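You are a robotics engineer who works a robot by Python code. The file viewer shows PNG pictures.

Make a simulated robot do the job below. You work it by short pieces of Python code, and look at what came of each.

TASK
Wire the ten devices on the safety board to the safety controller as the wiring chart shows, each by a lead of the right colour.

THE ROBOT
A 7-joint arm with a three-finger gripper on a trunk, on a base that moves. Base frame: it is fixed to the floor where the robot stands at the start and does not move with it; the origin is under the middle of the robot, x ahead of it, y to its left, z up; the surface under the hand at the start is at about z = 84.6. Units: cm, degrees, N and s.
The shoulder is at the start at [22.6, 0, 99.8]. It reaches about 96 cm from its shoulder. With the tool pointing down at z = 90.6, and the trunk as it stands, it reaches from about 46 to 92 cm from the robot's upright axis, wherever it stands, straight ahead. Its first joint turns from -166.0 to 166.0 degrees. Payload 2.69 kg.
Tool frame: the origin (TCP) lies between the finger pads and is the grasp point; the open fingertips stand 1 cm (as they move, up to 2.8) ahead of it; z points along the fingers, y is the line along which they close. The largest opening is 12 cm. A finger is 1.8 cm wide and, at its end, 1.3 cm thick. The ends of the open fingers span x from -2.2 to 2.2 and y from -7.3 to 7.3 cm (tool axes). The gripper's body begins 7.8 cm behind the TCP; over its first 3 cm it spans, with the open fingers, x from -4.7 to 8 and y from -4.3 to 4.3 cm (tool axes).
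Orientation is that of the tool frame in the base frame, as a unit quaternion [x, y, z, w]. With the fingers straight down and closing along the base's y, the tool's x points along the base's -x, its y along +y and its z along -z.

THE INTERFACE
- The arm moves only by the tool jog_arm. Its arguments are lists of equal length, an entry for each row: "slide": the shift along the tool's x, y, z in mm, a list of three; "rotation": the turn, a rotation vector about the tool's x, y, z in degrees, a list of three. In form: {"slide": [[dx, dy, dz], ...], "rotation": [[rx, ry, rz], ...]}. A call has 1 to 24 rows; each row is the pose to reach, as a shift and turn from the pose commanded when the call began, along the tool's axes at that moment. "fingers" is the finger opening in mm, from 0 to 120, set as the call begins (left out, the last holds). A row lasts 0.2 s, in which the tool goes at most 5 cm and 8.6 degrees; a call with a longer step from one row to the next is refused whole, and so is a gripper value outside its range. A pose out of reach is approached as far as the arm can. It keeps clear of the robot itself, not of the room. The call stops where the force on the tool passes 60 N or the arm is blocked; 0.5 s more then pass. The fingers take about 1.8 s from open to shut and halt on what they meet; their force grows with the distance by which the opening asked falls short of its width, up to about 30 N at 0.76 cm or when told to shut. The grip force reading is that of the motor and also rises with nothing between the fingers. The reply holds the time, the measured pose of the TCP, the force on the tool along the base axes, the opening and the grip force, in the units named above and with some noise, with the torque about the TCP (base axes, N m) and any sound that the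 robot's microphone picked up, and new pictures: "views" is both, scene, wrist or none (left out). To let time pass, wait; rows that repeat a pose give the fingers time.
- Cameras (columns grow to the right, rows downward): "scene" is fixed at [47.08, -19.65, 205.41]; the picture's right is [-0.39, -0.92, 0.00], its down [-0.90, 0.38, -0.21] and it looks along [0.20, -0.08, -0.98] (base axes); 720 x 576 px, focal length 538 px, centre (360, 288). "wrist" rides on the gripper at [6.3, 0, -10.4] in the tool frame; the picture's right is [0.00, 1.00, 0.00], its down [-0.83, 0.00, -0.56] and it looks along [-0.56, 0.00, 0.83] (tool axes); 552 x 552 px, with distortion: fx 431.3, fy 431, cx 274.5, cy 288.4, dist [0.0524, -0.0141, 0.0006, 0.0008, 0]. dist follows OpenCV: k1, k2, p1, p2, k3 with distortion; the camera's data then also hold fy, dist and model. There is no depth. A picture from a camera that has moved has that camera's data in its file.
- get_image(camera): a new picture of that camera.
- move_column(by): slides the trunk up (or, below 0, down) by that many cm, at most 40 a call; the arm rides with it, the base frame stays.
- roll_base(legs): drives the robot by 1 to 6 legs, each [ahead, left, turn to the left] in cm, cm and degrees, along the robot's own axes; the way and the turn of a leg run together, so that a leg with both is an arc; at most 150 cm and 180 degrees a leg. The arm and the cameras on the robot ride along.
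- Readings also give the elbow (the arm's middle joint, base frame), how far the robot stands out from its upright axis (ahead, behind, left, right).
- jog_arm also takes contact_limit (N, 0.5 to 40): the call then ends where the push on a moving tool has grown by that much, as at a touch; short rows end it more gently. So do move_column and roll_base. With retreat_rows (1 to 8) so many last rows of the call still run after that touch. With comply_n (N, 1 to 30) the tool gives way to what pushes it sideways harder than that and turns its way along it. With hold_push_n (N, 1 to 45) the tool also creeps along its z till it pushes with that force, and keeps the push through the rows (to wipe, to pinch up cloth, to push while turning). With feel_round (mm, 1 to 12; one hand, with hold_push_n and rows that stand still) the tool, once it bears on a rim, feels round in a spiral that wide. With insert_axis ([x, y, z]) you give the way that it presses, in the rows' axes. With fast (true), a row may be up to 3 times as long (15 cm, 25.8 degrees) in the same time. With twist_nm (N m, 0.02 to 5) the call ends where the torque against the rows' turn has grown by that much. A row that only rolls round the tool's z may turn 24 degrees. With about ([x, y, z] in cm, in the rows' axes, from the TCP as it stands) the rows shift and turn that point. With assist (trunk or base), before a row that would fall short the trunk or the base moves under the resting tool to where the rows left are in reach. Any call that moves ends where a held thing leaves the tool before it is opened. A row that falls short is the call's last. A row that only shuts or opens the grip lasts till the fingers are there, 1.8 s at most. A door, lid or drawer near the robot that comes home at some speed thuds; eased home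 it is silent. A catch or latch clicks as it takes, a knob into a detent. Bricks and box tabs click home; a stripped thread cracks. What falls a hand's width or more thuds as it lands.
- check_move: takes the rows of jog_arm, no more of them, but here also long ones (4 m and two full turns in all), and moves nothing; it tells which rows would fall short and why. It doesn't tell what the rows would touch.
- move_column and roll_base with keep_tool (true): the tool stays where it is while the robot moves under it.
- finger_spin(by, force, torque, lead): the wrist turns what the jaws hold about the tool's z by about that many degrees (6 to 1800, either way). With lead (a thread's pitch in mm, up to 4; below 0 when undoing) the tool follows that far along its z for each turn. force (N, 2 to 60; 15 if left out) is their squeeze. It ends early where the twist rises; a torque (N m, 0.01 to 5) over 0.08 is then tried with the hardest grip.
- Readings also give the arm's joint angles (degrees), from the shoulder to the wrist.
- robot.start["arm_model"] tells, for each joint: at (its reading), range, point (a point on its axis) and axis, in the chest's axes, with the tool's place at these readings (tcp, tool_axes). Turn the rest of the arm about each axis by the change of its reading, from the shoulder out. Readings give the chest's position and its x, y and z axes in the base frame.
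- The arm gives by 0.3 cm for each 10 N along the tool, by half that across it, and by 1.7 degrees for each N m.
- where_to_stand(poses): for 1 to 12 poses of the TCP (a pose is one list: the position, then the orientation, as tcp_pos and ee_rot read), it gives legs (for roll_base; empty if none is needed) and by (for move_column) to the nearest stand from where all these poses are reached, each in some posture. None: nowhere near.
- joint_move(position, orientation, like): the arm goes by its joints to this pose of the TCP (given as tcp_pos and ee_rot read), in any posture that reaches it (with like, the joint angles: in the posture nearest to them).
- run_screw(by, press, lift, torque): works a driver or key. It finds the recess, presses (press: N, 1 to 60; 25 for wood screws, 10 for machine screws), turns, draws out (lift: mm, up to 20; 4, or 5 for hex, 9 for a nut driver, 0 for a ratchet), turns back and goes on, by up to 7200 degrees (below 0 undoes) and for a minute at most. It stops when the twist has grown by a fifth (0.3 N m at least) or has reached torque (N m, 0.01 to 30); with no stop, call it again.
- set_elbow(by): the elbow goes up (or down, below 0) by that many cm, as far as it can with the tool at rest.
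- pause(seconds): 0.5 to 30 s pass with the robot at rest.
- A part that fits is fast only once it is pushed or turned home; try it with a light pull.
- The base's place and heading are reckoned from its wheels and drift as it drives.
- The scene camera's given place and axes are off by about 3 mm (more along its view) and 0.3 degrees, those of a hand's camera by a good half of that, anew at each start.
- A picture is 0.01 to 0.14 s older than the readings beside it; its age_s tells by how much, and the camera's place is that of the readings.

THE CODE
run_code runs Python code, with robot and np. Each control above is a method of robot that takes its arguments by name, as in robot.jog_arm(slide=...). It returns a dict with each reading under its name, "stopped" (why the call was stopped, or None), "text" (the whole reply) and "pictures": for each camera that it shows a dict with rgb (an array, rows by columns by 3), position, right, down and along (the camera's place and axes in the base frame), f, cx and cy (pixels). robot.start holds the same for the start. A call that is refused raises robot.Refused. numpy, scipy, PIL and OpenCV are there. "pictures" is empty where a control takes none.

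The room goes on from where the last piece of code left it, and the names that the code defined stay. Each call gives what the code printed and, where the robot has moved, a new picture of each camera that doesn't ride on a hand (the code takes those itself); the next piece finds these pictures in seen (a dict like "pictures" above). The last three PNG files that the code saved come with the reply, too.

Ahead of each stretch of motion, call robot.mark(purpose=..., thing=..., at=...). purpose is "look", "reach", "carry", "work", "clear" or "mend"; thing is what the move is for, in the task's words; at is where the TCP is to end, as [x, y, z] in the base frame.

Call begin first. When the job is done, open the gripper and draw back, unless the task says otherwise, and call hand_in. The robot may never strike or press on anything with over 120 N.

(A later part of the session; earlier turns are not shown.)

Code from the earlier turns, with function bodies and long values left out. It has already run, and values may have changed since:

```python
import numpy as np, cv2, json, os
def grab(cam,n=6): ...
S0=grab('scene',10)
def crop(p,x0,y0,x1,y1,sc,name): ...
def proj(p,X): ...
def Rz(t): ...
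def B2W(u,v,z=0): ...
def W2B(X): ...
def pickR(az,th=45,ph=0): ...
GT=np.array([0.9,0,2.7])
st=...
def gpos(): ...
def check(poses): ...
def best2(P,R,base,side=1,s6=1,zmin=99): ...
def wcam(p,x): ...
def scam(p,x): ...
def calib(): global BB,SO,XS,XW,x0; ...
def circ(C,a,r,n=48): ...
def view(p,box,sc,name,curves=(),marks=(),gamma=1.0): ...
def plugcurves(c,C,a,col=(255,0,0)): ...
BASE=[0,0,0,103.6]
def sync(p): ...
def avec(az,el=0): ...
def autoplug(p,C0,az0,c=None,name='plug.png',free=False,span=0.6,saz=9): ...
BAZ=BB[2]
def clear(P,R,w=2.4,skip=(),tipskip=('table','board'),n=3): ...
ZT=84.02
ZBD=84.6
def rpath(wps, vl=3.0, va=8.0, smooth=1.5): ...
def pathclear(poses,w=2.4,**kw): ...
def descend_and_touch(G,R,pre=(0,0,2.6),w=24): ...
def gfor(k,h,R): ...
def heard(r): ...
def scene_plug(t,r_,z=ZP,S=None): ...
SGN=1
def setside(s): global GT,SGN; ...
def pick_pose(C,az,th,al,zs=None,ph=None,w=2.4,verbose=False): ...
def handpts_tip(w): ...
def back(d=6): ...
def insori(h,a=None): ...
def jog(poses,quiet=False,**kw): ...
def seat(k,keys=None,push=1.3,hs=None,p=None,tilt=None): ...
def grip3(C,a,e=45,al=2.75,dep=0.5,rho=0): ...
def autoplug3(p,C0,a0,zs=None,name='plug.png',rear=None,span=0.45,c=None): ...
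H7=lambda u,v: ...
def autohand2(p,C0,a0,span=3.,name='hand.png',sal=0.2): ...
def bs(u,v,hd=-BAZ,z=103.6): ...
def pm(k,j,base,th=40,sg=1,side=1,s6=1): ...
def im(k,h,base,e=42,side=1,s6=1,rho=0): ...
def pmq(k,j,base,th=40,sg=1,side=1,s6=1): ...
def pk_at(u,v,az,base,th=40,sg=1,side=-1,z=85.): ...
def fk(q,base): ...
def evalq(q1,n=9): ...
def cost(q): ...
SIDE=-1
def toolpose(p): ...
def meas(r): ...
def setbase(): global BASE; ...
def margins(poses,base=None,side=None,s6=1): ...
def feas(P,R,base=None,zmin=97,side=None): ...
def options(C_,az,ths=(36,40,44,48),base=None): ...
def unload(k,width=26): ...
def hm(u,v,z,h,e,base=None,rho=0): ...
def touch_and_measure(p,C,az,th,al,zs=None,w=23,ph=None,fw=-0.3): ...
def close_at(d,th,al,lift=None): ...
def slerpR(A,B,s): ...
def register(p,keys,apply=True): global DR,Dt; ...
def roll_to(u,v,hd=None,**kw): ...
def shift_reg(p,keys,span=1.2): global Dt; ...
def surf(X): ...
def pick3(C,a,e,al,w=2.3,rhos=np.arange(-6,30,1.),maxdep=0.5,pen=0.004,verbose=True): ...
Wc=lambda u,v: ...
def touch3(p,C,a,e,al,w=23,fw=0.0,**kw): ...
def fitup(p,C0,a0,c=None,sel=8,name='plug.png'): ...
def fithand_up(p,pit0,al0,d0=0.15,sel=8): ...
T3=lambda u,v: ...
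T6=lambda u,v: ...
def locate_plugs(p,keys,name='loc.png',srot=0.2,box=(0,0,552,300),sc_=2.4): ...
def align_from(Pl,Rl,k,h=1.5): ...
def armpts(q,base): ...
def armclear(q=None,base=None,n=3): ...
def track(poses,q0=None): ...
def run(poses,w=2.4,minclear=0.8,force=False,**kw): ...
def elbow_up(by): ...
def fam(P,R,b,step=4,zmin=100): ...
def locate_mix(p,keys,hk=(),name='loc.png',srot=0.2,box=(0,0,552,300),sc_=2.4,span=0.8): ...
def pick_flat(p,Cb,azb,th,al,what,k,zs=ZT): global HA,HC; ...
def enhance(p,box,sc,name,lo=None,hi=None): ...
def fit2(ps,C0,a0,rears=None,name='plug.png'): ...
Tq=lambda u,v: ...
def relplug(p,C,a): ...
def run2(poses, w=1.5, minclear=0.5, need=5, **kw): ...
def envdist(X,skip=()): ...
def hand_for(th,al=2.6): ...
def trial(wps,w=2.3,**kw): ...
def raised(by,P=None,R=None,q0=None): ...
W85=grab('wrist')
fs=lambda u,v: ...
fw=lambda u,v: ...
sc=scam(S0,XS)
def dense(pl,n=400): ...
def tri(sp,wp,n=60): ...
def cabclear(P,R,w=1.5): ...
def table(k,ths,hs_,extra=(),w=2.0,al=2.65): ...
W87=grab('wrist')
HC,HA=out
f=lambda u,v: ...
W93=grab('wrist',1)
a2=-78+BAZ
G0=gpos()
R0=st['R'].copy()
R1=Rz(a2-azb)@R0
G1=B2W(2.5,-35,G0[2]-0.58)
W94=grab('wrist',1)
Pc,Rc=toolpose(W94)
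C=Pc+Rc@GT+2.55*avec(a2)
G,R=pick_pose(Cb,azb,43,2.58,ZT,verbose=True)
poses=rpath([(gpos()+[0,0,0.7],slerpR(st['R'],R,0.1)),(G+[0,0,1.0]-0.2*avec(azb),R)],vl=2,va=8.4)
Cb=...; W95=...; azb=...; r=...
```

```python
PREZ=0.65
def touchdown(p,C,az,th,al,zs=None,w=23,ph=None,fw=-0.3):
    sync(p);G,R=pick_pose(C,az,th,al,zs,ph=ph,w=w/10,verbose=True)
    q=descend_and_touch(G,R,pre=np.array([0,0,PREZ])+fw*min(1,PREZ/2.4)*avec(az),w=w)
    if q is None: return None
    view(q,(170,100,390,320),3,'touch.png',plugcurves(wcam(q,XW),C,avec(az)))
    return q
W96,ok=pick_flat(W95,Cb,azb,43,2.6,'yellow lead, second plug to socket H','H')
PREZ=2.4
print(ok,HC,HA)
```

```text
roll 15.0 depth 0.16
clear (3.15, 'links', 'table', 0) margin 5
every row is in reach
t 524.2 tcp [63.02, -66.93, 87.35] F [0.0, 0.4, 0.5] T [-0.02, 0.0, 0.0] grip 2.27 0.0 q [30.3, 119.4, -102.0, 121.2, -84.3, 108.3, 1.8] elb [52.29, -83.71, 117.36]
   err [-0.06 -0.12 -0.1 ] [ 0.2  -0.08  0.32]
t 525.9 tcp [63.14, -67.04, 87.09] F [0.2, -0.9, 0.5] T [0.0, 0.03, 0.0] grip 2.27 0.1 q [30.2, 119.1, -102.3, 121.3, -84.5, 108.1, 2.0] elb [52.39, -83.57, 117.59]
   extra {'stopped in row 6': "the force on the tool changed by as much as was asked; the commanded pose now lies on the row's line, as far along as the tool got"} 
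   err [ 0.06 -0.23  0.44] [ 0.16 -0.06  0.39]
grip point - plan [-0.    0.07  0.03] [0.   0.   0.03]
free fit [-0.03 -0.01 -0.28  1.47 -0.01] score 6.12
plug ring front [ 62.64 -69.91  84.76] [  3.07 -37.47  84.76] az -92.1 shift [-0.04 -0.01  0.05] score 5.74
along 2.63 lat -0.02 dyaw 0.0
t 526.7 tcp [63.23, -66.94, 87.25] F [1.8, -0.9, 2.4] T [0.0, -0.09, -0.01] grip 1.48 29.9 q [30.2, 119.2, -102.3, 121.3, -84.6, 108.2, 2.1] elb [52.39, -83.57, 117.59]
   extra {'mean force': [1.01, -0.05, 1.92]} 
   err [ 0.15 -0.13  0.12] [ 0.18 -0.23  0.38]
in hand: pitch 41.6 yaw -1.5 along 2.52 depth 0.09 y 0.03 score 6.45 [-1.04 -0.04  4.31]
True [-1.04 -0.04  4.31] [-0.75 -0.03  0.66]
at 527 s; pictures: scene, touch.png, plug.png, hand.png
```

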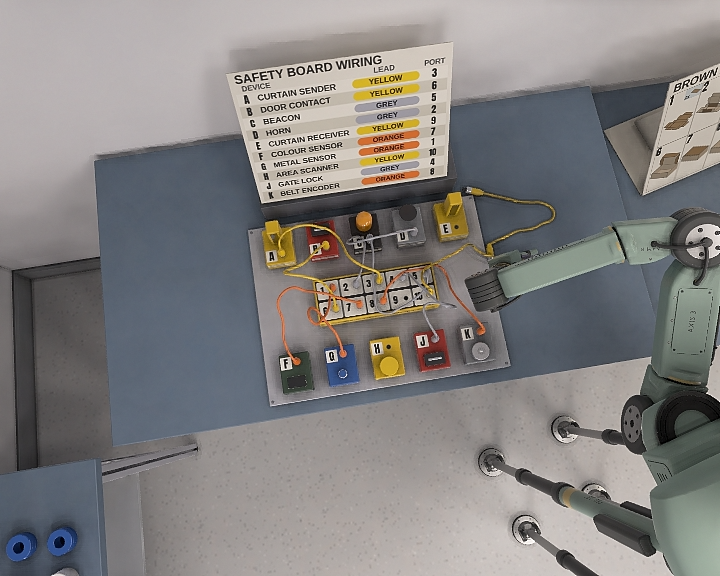

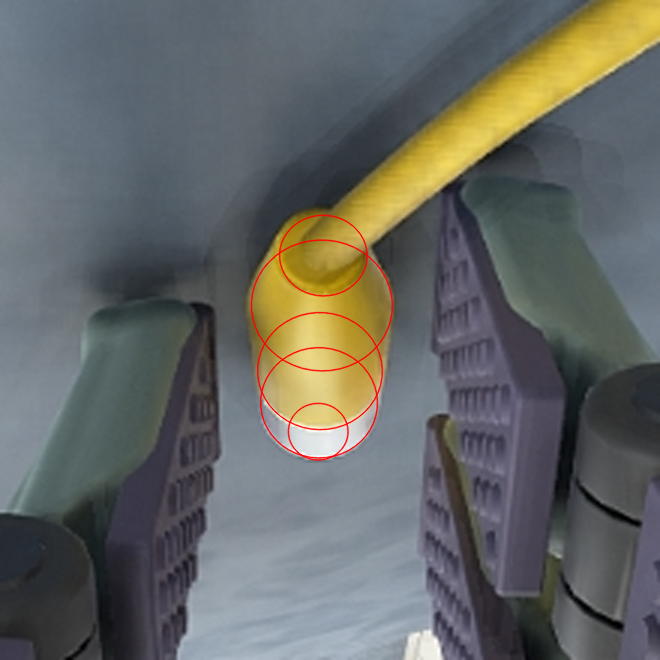

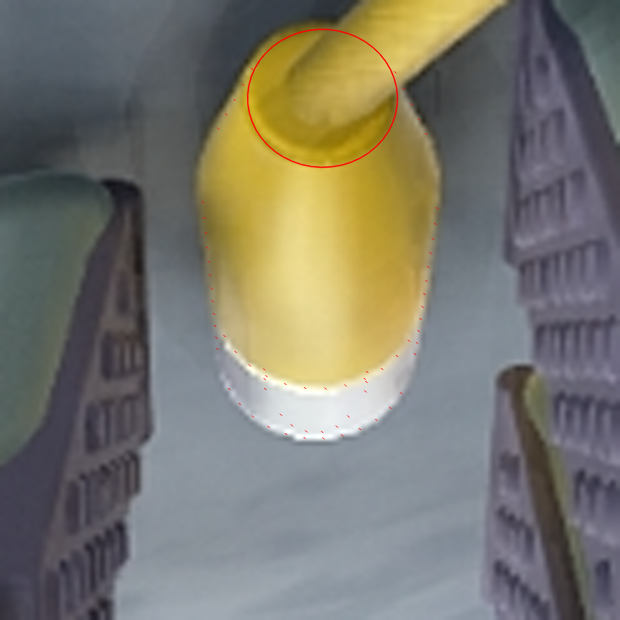

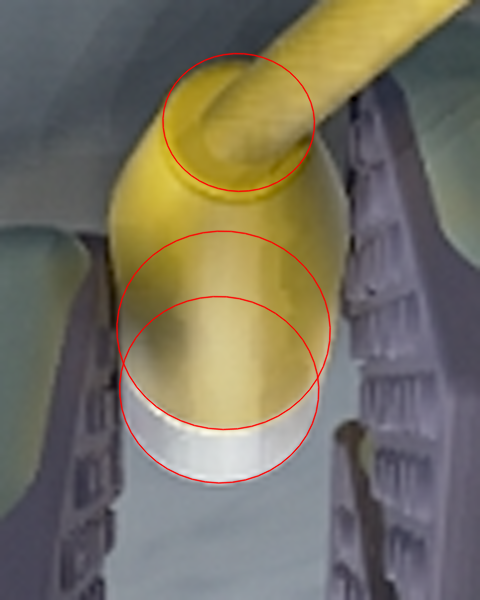

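```python
Ri=insori(106);R0=st['R'].copy()
wB=[(gpos()+[0,0,4],slerpR(R0,Ri,0.08)),(B2W(-1,-31,96),slerpR(R0,Ri,0.45)),(B2W(-10,-24,103),slerpR(R0,Ri,0.85)),(B2W(-16,-13,104.5),Ri),(B2W(-13.5,-1.5,101.5),Ri),(gfor('H',5.0,Ri),Ri)]
poses=trial(wB,w=1.5)
print([armclear(q,n=1)[0][0] for q in track(poses)]);print([cabclear(P,R)[0] for P,R in poses[-10:]])
# scanner head outline in two earlier pictures
up=np.array([0,0,1.])
cv_=lambda c:[(proj(c,circ(B2W(-16.6,.65,z),up,2.05)),(255,0,0)) for z in (88.16,90.8)]+[(proj(c,circ(SO['H'],up,.45)),(0,0,255))]
view(W87,(50,0,170,110),7,'/tmp/a.png',curves=cv_(wcam(W87,XW)))
view(W85,(60,230,150,320),9,'/tmp/b.png',curves=cv_(wcam(W85,XW)))
view(seen['scene'],(365,330,415,385),16,'/tmp/c.png',curves=cv_(sc))
```

```text
21 (3.8, 'tips', 'Htop', 20) (7.8, 'plugK', 19, 0) [7, 7, 7, 9, 12, 14, 17, 20, 19, 18, 16, 15, 14, 13, 14, 17, 20, 23, 25, 25, 25]
0 [  2.6 -34.9  85.8] [ -62.   47. -158.] [ 32. 119. -99. 121. -83. 109.   1.] [(4.28, 'links', 'table')]
3 [  0.9 -33.   92.2] [ -50.   68. -149.] [ 47. 114. -76. 123. -76. 105.  -8.] [(11.49, 'cam', 'plugK')]
6 [ -2.6 -29.8  97.2] [ 44.  82. -58.] [ 55. 105. -60. 123. -67. 100. -13.] [(12.93, 'tips', 'plugK')]
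9 [ -8.4 -25.2 101.7] [96. 62. -8.] [ 56.  95. -50. 126. -58.  90. -10.] [(10.35, 'tips', 'plugK')]
12 [-13.7 -17.3 103.9] [103.  47.  -3.] [ 50.  91. -50. 130. -60.  75.  -3.] [(9.06, 'tips', 'plugK')]
15 [-15.   -8.2 103.2] [105.  42.  -2.] [ 39.  93. -58. 128. -69.  64.   2.] [(8.21, 'tips', 'plugJ')]
18 [-12.9  -0.8  98.6] [105.  42.  -2.] [ 30.  93. -68. 120. -78.  59.   1.] [(6.66, 'tips', 'Htop')]
20 [-12.3   0.1  95.7] [105.  42.  -2.] [ 29.  90. -72. 120. -82.  57.   0.] [(3.8, 'tips', 'Htop')]
[7.8, 11.6, 15.7, 16.2, 15.9, 15.4, 14.9, 14.4, 13.9, 13.2, 12.6, 12.5, 12.3, 12.4, 12.5, 12.6, 12.7, 12.6, 12.3, 11.7, 11.0]
[('J4', 5.9, 'tips'), ('J4', 5.0, 'tips'), ('J4', 4.5, 'tips'), ('J4', 4.1, 'tips'), ('J4', 2.6, 'links'), ('J4', 1.8, 'links'), ('J4', 1.3, 'box'), ('J4', -0.1, 'box'), ('J4', -0.2, 'box'), ('J4', -0.2, 'palm')]
at 527 s; pictures: a.png, b.png, c.png
```

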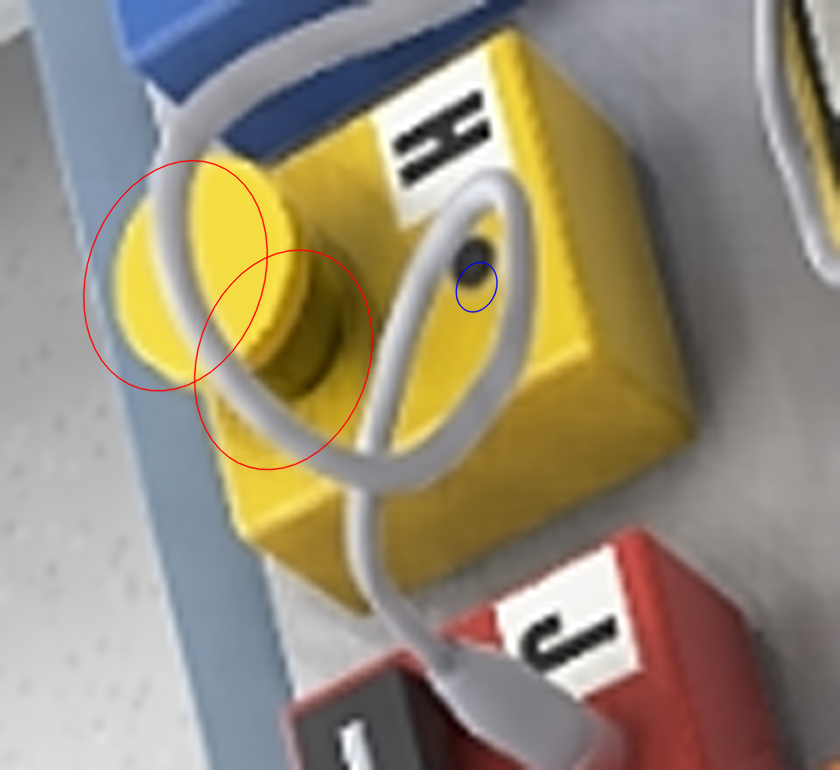

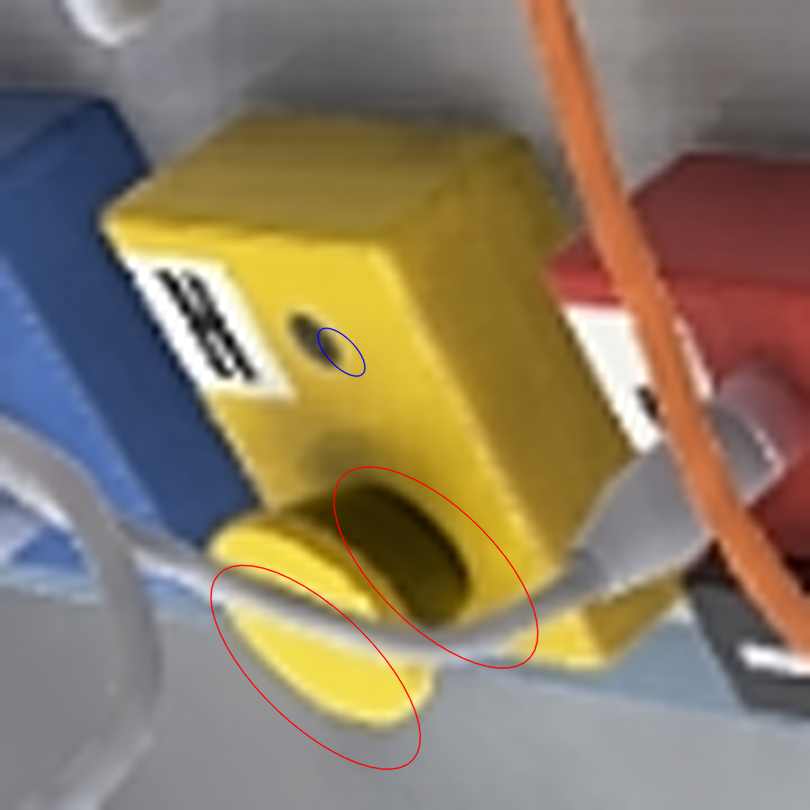

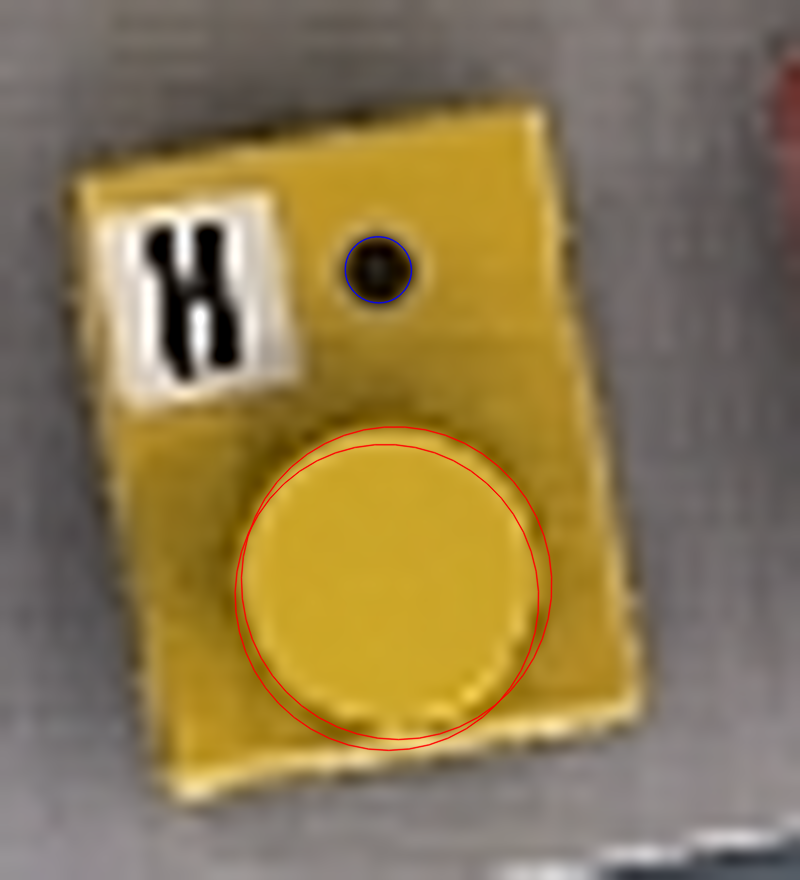

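```python
robot.mark(purpose='carry',thing='yellow lead, second plug to socket H',at=[float(v) for v in np.round(poses[-1][0],1)])
r=run(poses,w=1.5)
W97=grab('wrist');c=wcam(W97,XW)
view(W97,(0,0,552,552),2,'/tmp/w.png',marks=[(proj(c,np.array([SO[k] for k in SO if (SO[k]-c['position'])@c['along']>3])),(255,0,0))])
crop(grab('scene',1),340,200,560,400,5,'/tmp/s.png')
```

```text
21 rows; clear (3.8, 'tips', 'Htop', 20) arm (7.8, 'plugK', 19, 0) margins [7, 7, 7, 9, 12, 14, 17, 20, 19, 18, 16, 15, 14, 13, 14, 17, 20, 23, 25, 25, 25] q end [ 29.  90. -72. 120. -82.  57.   0.]
every row is in reach
t 531.4 tcp [57.37, -33.2, 96.79] F [0.1, 0.0, -0.1] T [-0.03, -0.01, -0.07] grip 1.48 29.5 q [30.8, 94.4, -73.6, 120.3, -78.0, 53.4, -1.5] elb [55.54, -85.83, 104.34]
   err [-0.09 -0.1  -0.02] [0.06 0.08 0.09]
arm clear now [(12.5, 'table', 0)]
at 531 s; pictures: scene, w.png, s.png
```

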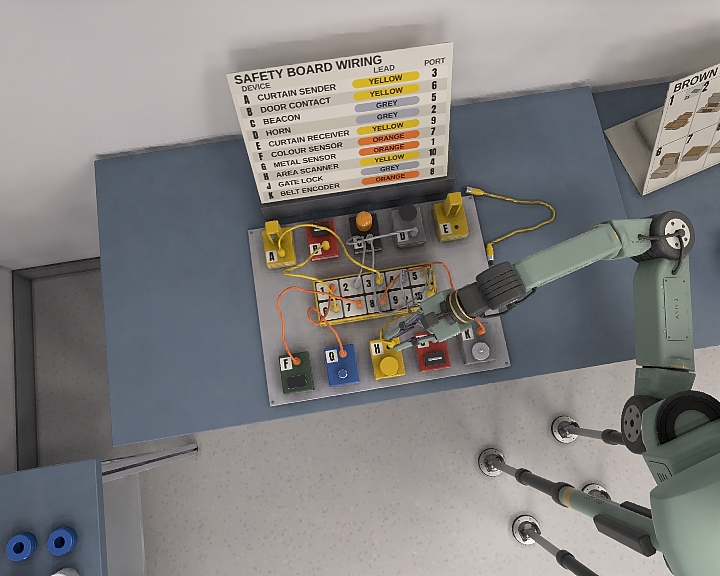

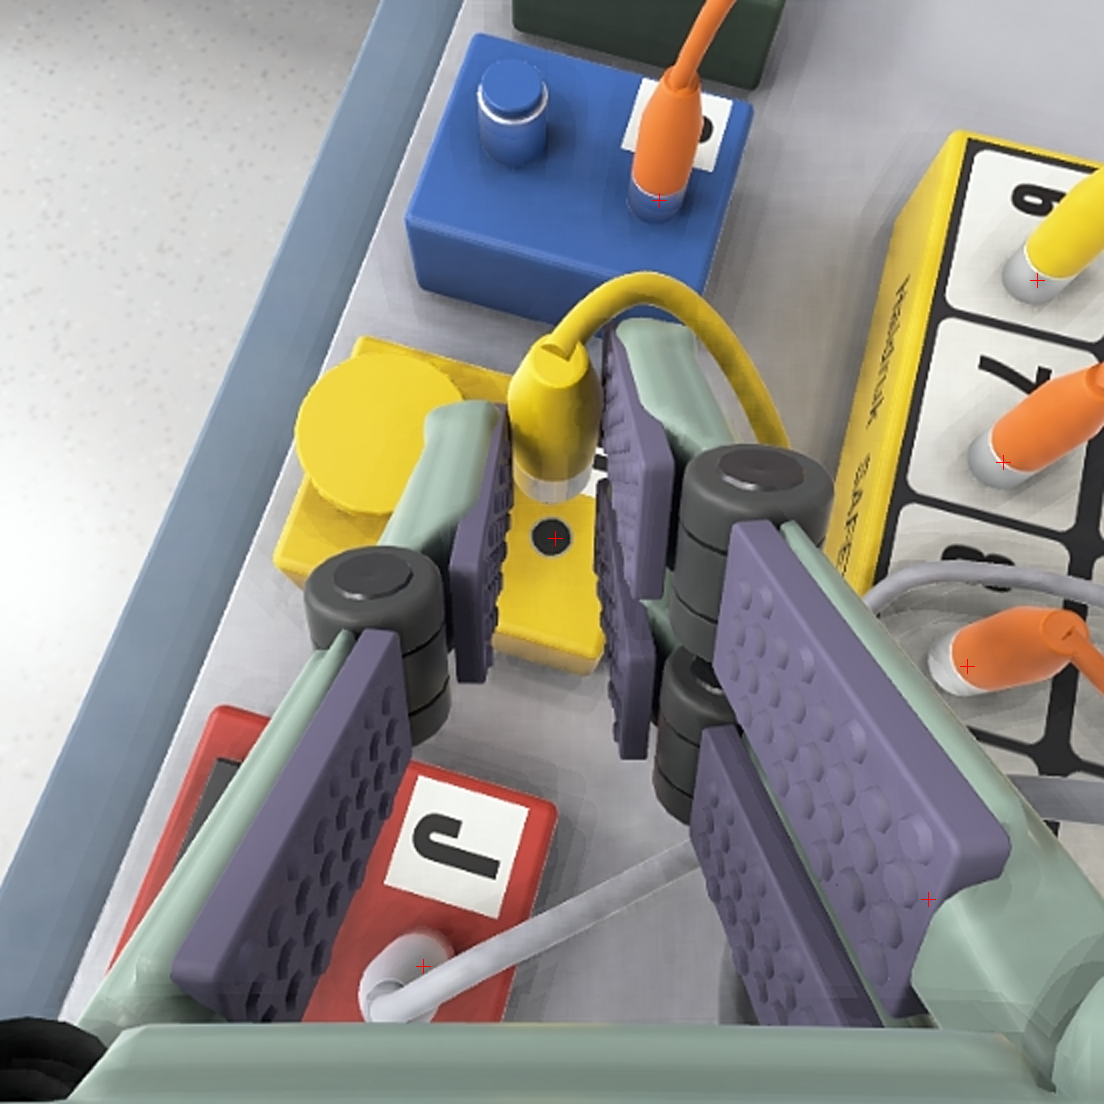

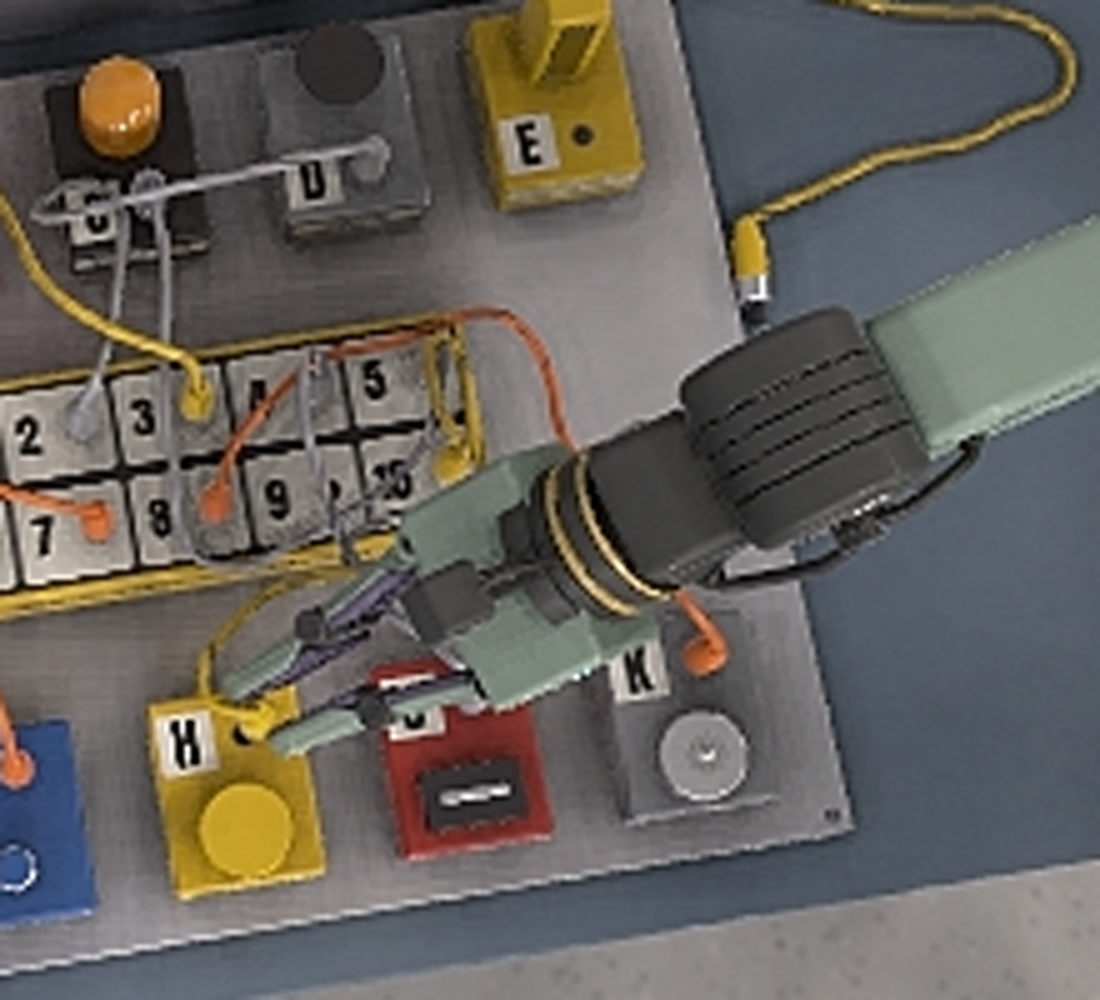

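```python
out=autohand2(W97,HC,HA)
Pl,Rl=locate_mix(W97,['G','6','7'],['H'],box=(100,0,552,350),sc_=2.4)
print(W2B(Pl+Rl@out[0])-W2B(SO['H']),Rl@out[1])
if np.linalg.norm(out[0]-HC)<0.25:
    HC,HA=out
    r=align_from(Pl,Rl,'H')
    W98=grab('wrist')
    Pl,Rl=locate_mix(W98,['G','6','7'],[],box=(100,0,552,450),sc_=2.2,name='loc2.png')
    print(W2B(Pl+Rl@HC)-W2B(SO['H']),Rl@HA,armclear(n=1))
```

```text
in hand: pitch 41.9 yaw -0.9 along 2.55 depth 0.08 y 0.01 score 6.94 [-1.06 -0.03  4.34]
shift [ 0.08 -0.04  0.    0.04  0.02 -0.16] score 6.95
[-0.07 -0.23  5.11] [ 0.01  0.01 -1.  ]
now: ring - hole [-0.12 -0.2   5.11]
t 532.4 tcp [57.42, -33.06, 93.18] F [0.2, -0.4, -0.1] T [-0.03, -0.03, -0.03] grip 1.48 29.5 q [30.9, 92.1, -77.9, 121.2, -81.3, 51.2, -1.7] elb [55.52, -86.02, 102.69]
   err [-0.06  0.04 -0.17] [0.   0.21 0.04]
shift [ 0.   -0.06 -0.12  0.07 -0.02 -0.06] score 4.27
[0.03 0.03 1.48] [-0.  0. -1.] [(10.6, 'plugK', 19)]
at 532 s; pictures: scene, hand.png, loc.png, loc2.png
```

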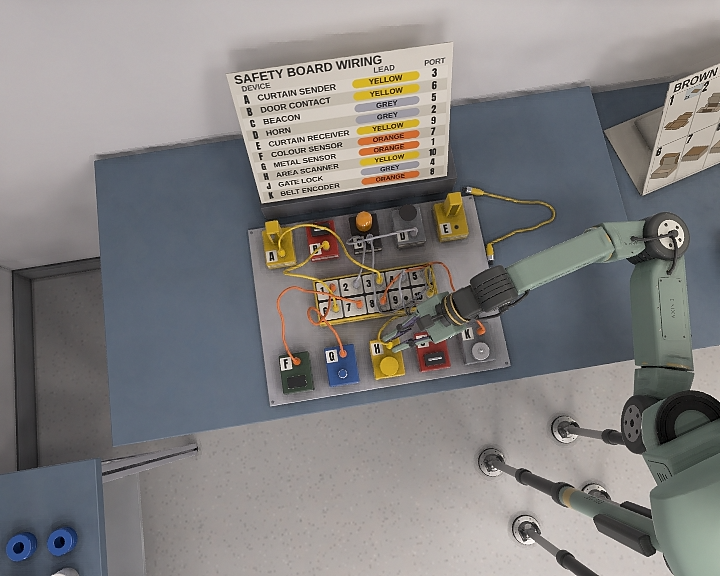

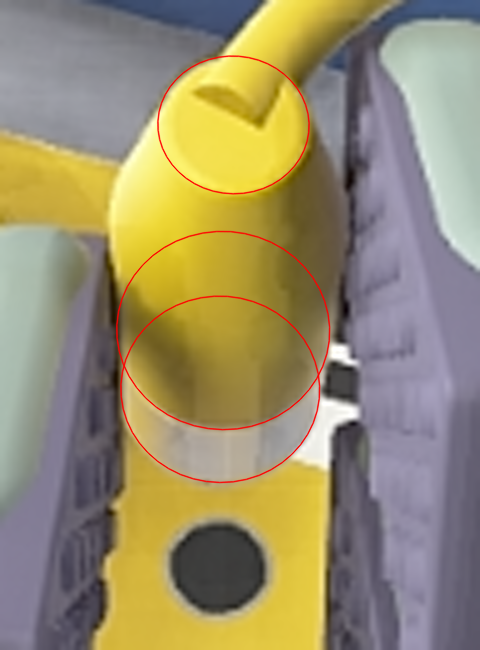

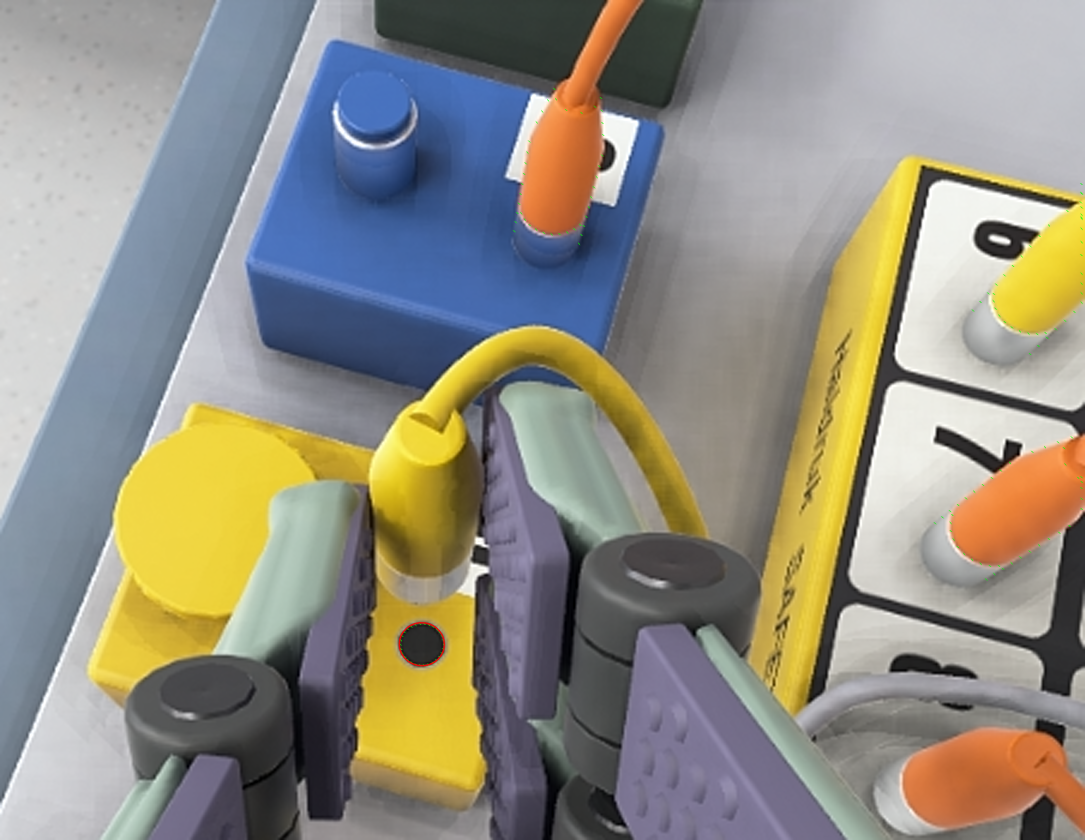

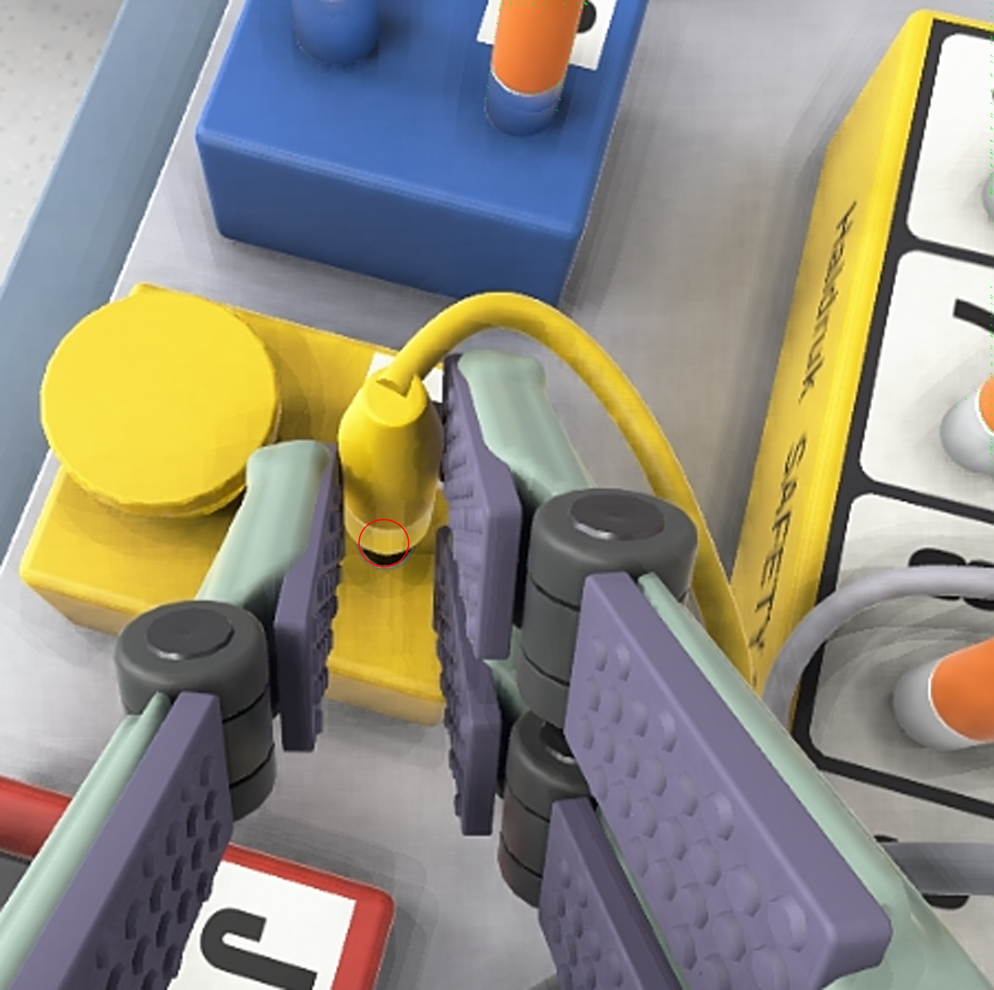

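```python
st['P'],st['R']=Pl,Rl
r=seat('H',hs={},p=W98)
print(heard(st['last']))
W99=grab('wrist');view(W99,(0,0,552,552),1.8,'/tmp/w.png')
```

```text
ring - hole [0.04 0.02 1.48]
t 534.4 tcp [57.52, -33.1, 92.52] F [-0.5, -1.7, 2.5] T [-0.02, 0.04, 0.06] grip 1.48 29.7 q [31.1, 91.5, -78.9, 121.5, -82.3, 50.5, -1.8] elb [55.66, -85.86, 102.17]
   err [0.03 0.   0.08] [-0.05  0.1   0.05]
finger gap 0.25, tilt 3 -> 0.36
t 537.0 tcp [57.52, -32.84, 91.57] F [-2.3, 1.2, 22.2] T [0.47, 0.12, 0.07] grip 1.48 30.1 q [30.4, 92.0, -80.0, 121.1, -82.9, 50.9, -1.4] elb [55.63, -85.7, 102.23]
   extra {'heard': 'snap'} 
   err [0.03 0.2  0.89] [ 1.54 -0.02  0.05]
snap
at 537 s; pictures: scene, w.png
```

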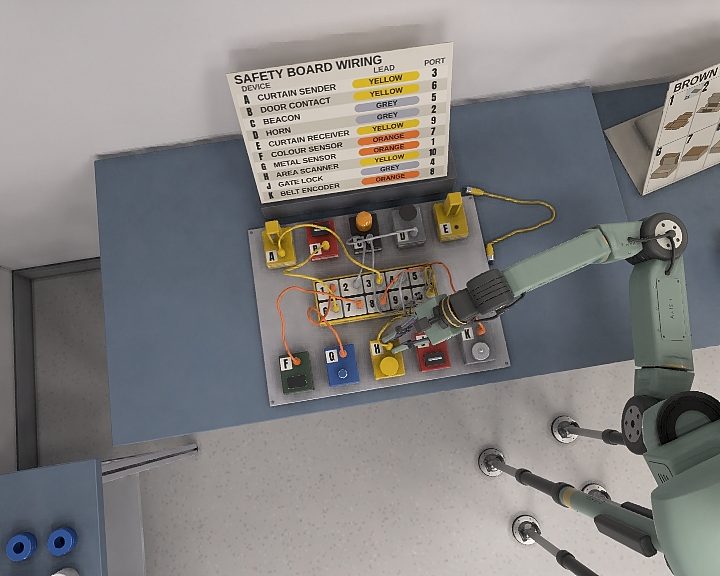

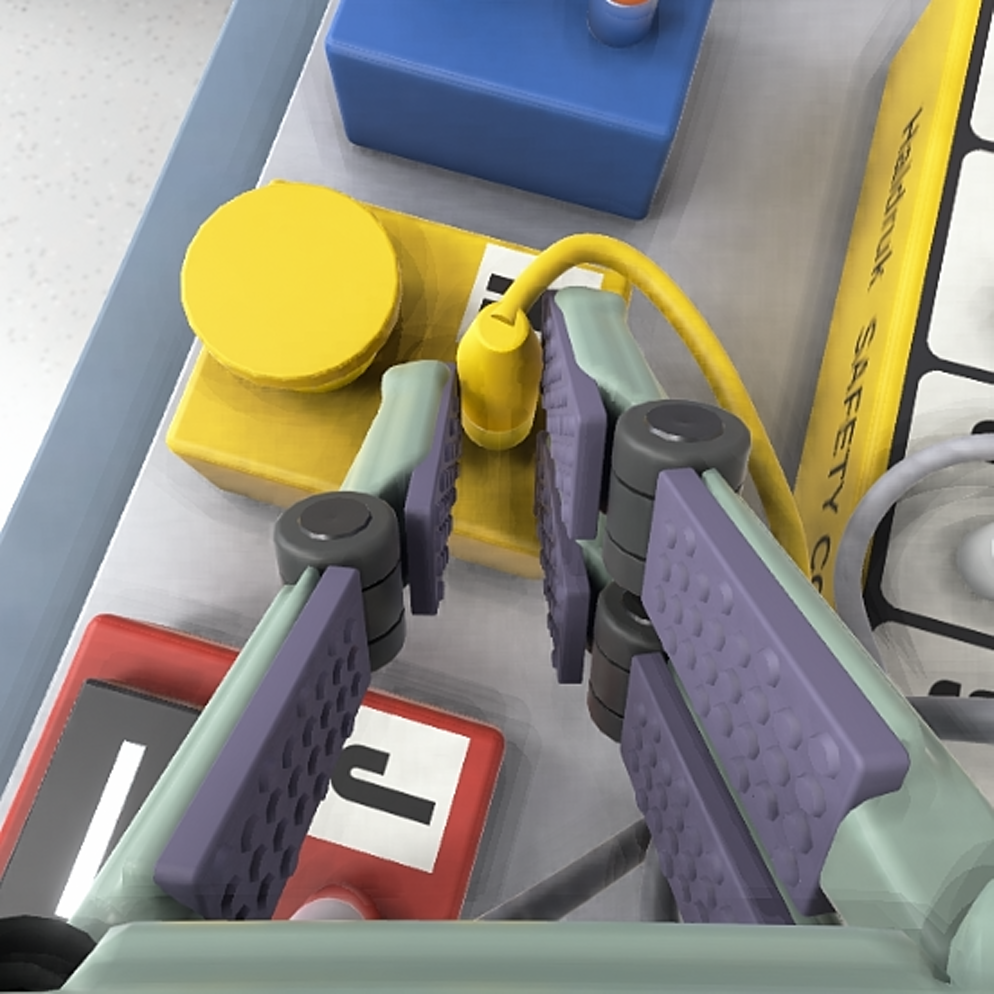

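```python
r=unload('H',width=21)
S=grab('scene',6);sc=scam(S0,XS)
edge=proj(sc,np.array([B2W(20.5,-15,84.6),B2W(20.5,-26.6,84.6),B2W(-5,-26.6,84.6)]))
fS=view(S,(455,175,525,275),11,'/tmp/s.png',curves=[(edge,(255,0,0))])
```

```text
t 537.6 tcp [57.53, -32.8, 91.6] F [0.1, -0.2, 4.4] T [0.18, 0.04, -0.01] grip 1.48 30.4 q [30.0, 92.7, -79.7, 120.8, -82.3, 51.7, -1.1] elb [55.7, -85.53, 102.63]
   err [ 0.04  0.24 -0.01] [0.58 0.18 0.13]
at 539 s; pictures: scene, s.png
```

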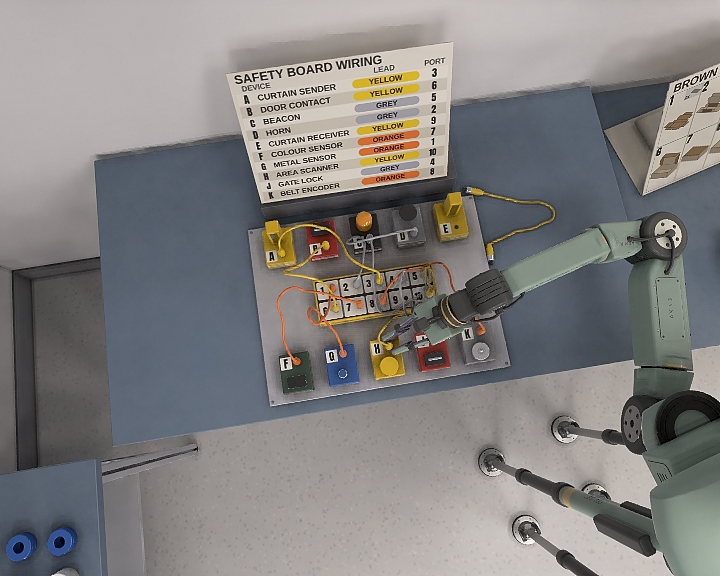

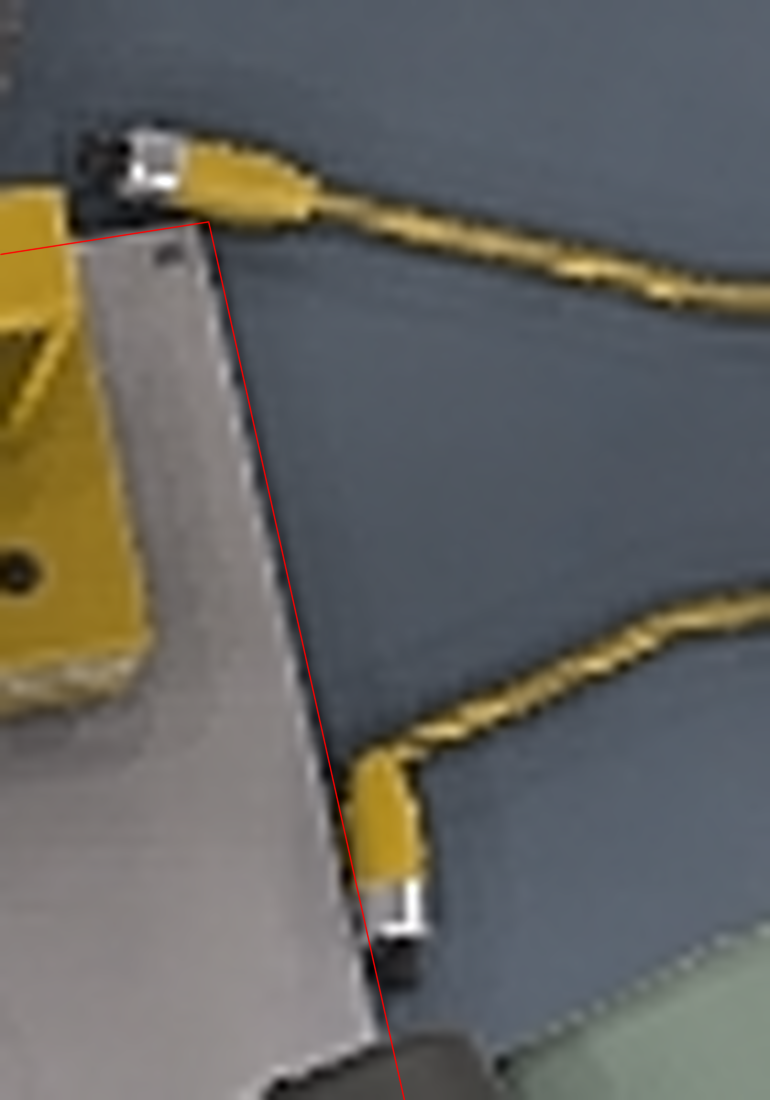

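```python
C1,az1=scene_plug(fS(396,985),fS(376,750));C0,az0=scene_plug(fS(80,158),fS(318,200))
print(W2B(C1),az1-BAZ,W2B(C0),az0-BAZ)
def surf(X):
    B=W2B(X);on=(B[...,1]>-26.45)&(B[...,1]<27.7)&(np.abs(B[...,0])<20.55);return np.where(on,ZBD,ZT)
def pick_pose2(C,az,th,al,w=2.3,phs=np.arange(-20,32,1.)):
    G0=C-al*avec(az);res=[]
    for p_ in phs:
        R=pickR(az,th,p_*SGN);R=R if SGN>0 else R@Rz(180)
        need=max((surf(X)-X[:,2]).max() for X in [G0+(handpts_tip(ww)-GT)@R.T for ww in (w,1.5)]);res.append((round(float(-need*np.cos(np.radians(p_))),2),p_))
    return max(res)
for sg in (1,-1):
    setside(sg)
    for th in (10,20,30,38):
        d,ph=pick_pose2(C1,az1,th,2.6);G,R=pick_pose(C1,az1,th,2.6,ph=ph,w=2.3);P=G-R@GT;m,q,E=best2(P,R,BASE,SIDE,zmin=96)
        print(sg,th,'depth',d,'roll',ph,clear(P,R,n=2),int(m),None if q is None else (np.round(q),armclear(q,n=1)))
setside(1)
table('E',(20,30,38),(10,30,45,60),(),w=2.3,al=2.7)
options(C0,az0,ths=(44,48))
```

```text
[  4.2  -27.08  84.76] 172.41968473183522 [ 21.92 -25.24  84.76] 69.85380921413149
1 10 depth 0.26 roll -5.0 [(3.28, 'links', 'E'), (3.84, 'tips', 'E')] 25 (array([ 46.,  98., -85., 104., -71.,  90.,  80.]), [(10.2, 'Etop', 19)])
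1 20 depth 0.2 roll -2.0 [(2.59, 'links', 'E'), (3.33, 'tips', 'E')] 22 (array([ 42., 101., -91.,  93., -60.,  93.,  73.]), [(7.4, 'chart', 19)])
1 30 depth 0.1 roll 1.0 [(2.03, 'links', 'E'), (2.66, 'palm', 'Etop')] 18 (array([  36.,  105., -101.,   83.,  -46.,   95.,   65.]), [(2.8, 'chart', 19)])
1 38 depth -0.01 roll 4.0 [(1.72, 'links', 'E'), (2.04, 'palm', 'Etop')] 15 (array([  30.,  109., -111.,   74.,  -35.,   99.,   59.]), [(1.3, 'chart', 19)])
-1 10 depth 0.18 roll 13.0 [(3.18, 'tips', 'E'), (3.22, 'links', 'E')] 29 (array([  51.,   94.,  -83.,  107.,  -71.,   85., -103.]), [(12.0, 'chart', 19)])
-1 20 depth 0.05 roll 16.0 [(3.2, 'links', 'E'), (3.2, 'tips', 'E')] 29 (array([  50.,   94.,  -85.,   99.,  -61.,   86., -112.]), [(8.6, 'chart', 19)])
-1 30 depth -0.08 roll 19.0 [(3.23, 'tips', 'E'), (3.24, 'links', 'E')] 27 (array([  48.,   97.,  -91.,   91.,  -48.,   87., -123.]), [(9.8, 'chart', 19)])
-1 38 depth -0.16 roll 22.0 [(2.78, 'links', 'table'), (3.24, 'tips', 'E')] 25 (array([  46.,   99.,  -98.,   84.,  -37.,   89., -132.]), [(10.7, 'chart', 19)])
E 20 10 [(-0.21, 'tips', 'E'), (0.98, 'wrist', 'plugK'), (2.47, 'tips', 'Etop')] [('J4', 4.8, 'wrist'), ('C5', 6.5, 'palm'), ('K8', 0.1, 'wrist')] m 10
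E 20 30 [(-0.21, 'tips', 'E'), (1.89, 'tips', 'Etop'), (2.68, 'links', 'E')] [('J4', 10.5, 'palm'), ('C5', 9.9, 'links'), ('K8', 5.5, 'links')] m -1
E 20 45 [(-0.21, 'tips', 'E'), (1.28, 'tips', 'Etop'), (2.52, 'links', 'E')] [('J4', 13.9, 'palm'), ('C5', 11.4, 'links'), ('K8', 7.4, 'links')] m 6
E 20 60 [(-0.21, 'tips', 'E'), (0.75, 'tips', 'Etop'), (2.78, 'links', 'E')] [('J4', 15.9, 'tips'), ('C5', 11.9, 'tips'), ('K8', 8.4, 'tips')] m 16
E 30 10 [(0.02, 'tips', 'E'), (2.26, 'tips', 'Etop'), (3.85, 'links', 'E')] [('J4', 4.0, 'wrist'), ('C5', 6.5, 'palm'), ('K8', 2.1, 'palm')] m 13
E 30 30 [(0.02, 'tips', 'E'), (1.69, 'tips', 'Etop'), (3.35, 'links', 'E')] [('J4', 10.4, 'palm'), ('C5', 9.8, 'links'), ('K8', 5.7, 'links')] m 9
E 30 45 [(0.02, 'tips', 'E'), (1.08, 'tips', 'Etop'), (3.2, 'links', 'E')] [('J4', 13.5, 'palm'), ('C5', 11.3, 'links'), ('K8', 7.4, 'links')] m 11
E 30 60 [(0.02, 'tips', 'E'), (0.62, 'tips', 'Etop'), (3.42, 'links', 'E')] [('J4', 15.9, 'tips'), ('C5', 11.9, 'tips'), ('K8', 8.4, 'tips')] m 18
E 38 10 [(0.26, 'tips', 'E'), (2.11, 'tips', 'Etop'), (4.34, 'links', 'E')] [('J4', 4.1, 'wrist'), ('C5', 6.5, 'palm'), ('K8', 3.4, 'palm')] m 16
E 38 30 [(0.26, 'tips', 'E'), (1.54, 'tips', 'Etop'), (3.89, 'links', 'E')] [('J4', 10.4, 'palm'), ('C5', 9.7, 'links'), ('K8', 6.0, 'links')] m 12
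E 38 45 [(0.26, 'tips', 'E'), (0.93, 'tips', 'Etop'), (3.77, 'links', 'E')] [('J4', 13.4, 'palm'), ('C5', 11.2, 'links'), ('K8', 7.4, 'links')] m 15
E 38 60 [(0.26, 'tips', 'E'), (0.55, 'tips', 'Etop'), (3.59, 'links', 'Etop')] [('J4', 15.9, 'tips'), ('C5', 11.9, 'tips'), ('K8', 8.4, 'tips')] m 21
1 44 roll 15.0 depth 0.14 [(2.53, 'tips', 'E'), (2.75, 'links', 'table')] m 24 [ 57.  97. -97.  90. -47.  50. 147.]
1 48 roll 16.0 depth 0.10 [(2.5, 'links', 'table'), (2.68, 'tips', 'E')] m 27 [ 58.  97. -98.  91. -42.  47. 144.]
-1 44 roll 11.0 depth 0.07 [(2.82, 'tips', 'E'), (3.05, 'links', 'table')] m 38 [ 62.  85. -85. 108. -94.  51. -15.]
-1 48 roll 12.0 depth 0.03 [(2.82, 'links', 'table'), (2.84, 'tips', 'E')] m 37 [ 64.  84. -86. 109. -94.  46. -17.]
at 539 s; pictures: none, as the robot has not moved
```

```python
setside(1);R0=st['R'].copy()
G,R=pick_pose(C1,az1,27,2.72,ph=0,w=2.3);Rv=pick_pose(C1,az1,20,2.7,ph=0)[1];Gp=G+[0,0,6.5]-1.5*avec(az1)
b=back(3.5)
poses=trial([(b[0]+[0,0,1.5],R0),(B2W(-13,-6,104),slerpR(R0,Rv,0.1)),(B2W(-6,-21,106),slerpR(R0,Rv,0.5)),(B2W(6,-28,99),slerpR(R0,Rv,0.92)),(Gp,Rv)],w=2.1)
print([armclear(q,n=1)[0] for q in track(poses)][-4:]);print([cabclear(P,R_)[0] for P,R_ in poses[:12]])
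```

```text
21 (0.55, 'tips', 'plugH', 0) (10.0, 'chart', 19, 20) [25, 24, 24, 23, 24, 25, 25, 26, 26, 22, 21, 18, 18, 16, 15, 14, 12, 13, 13, 14, 15]
0 [-12.1  -0.5  91.7] [105.  44.  -1.] [ 31.  93. -78. 121. -81.  53.  -1.] [(0.55, 'tips', 'plugH')]
3 [-12.4  -4.3  99.7] [103.  47.   4.] [ 35. 100. -67. 121. -71.  60.   6.] [(5.85, 'tips', 'plugJ')]
6 [-10.9 -10.5 104.6] [99. 54. 20.] [ 42. 109. -59. 119. -59.  70.  21.] [(10.42, 'tips', 'plugJ')]
9 [ -7.4 -17.9 105.6] [99. 64. 42.] [ 50. 113. -58. 115. -50.  81.  35.] [(12.03, 'tips', 'plugK')]
12 [ -2.8 -22.9 104.1] [112.  73.  77.] [ 51. 115. -63. 107. -48.  91.  48.] [(13.57, 'tips', 'plugK')]
15 [  2.8 -26.2 100.8] [146.  76. 133.] [ 46. 114. -73.  96. -49.  99.  60.] [(13.57, 'tips', 'Etop')]
18 [  7.5 -27.8  94.1] [170.  71. 174.] [ 40. 111. -85.  86. -51. 101.  69.] [(7.19, 'tips', 'E')]
20 [  8.4 -27.6  91. ] [ 172.   70. -180.] [ 39. 109. -88.  85. -52. 100.  71.] [(4.29, 'tips', 'E')]
[(15.9, 'table', 0), (12.9, 'chart', 19), (11.0, 'chart', 19), (10.0, 'chart', 19)]
[('J4', -0.1, 'box'), ('J4', -0.1, 'box'), ('J4', -0.1, 'box'), ('J4', -0.2, 'links'), ('J4', 1.1, 'links'), ('J4', 1.7, 'tips'), ('J4', 0.9, 'tips'), ('J4', 1.9, 'tips'), ('J4', 3.6, 'tips'), ('J4', 5.3, 'tips'), ('J4', 6.8, 'tips'), ('J4', 7.9, 'tips')]
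at 539 s; pictures: none, as the robot has not moved
```

```python
poses=rpath([(b[0]+[0,0,1.5],R0),(B2W(-14.5,-5,106),slerpR(R0,Rv,0.1)),(B2W(-8,-21,107.5),slerpR(R0,Rv,0.5)),(B2W(6,-28,99),slerpR(R0,Rv,0.92)),(Gp,Rv)],vl=3.3,va=8.4)
robot.mark(purpose='reach',thing='last yellow lead, first plug',at=[float(v) for v in np.round(G-R@GT,1)])
r=run(poses,w=2.1,minclear=0.4)
W100=grab('wrist')
Cb,azb=autoplug(W100,C1,az1,free=True,span=1)
c=wcam(W100,XW)
view(W100,(0,0,552,552),2,'/tmp/w.png',curves=[(proj(c,np.array([B2W(u,-26.45,84.6) for u in np.arange(-6,16,1.)])),(255,0,0))])
S=grab('scene',6)
fS=view(S,(365,240,505,365),9,'/tmp/s.png',marks=[(proj(sc,np.array([SO[k]+[0,0,z] for z in (0,4,8,12)])),(255,0,0)) for k in ('9',)])
```

```text
22 rows; clear (0.54, 'tips', 'plugH', 0) arm (10.0, 'chart', 19, 21) margins [25, 24, 24, 24, 24, 25, 26, 26, 25, 24, 20, 20, 17, 17, 15, 14, 14, 11, 13, 13, 14, 15] q end [ 39. 109. -88.  85. -53. 101.  71.]
every row is in reach
t 543.5 tcp [71.24, -62.1, 93.78] F [0.5, -0.2, -0.3] T [0.0, 0.04, 0.01] grip 2.09 0.1 q [38.1, 108.7, -88.0, 83.8, -53.1, 101.6, 70.6] elb [52.03, -88.8, 112.31]
   err [ 0.13  0.16 -0.1 ] [-0.61  0.13  0.17]
arm clear now [(9.8, 'chart', 19)]
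free fit [ 0.28 -0.45  2.29  1.52 -0.03] score 7.58
plug ring front [ 66.09 -59.62  84.76] [  3.98 -26.66  84.76] az 161.0 shift [ 0.28 -0.45  2.32] score 7.55
at 543 s; pictures: scene, plug.png, w.png, s.png
```

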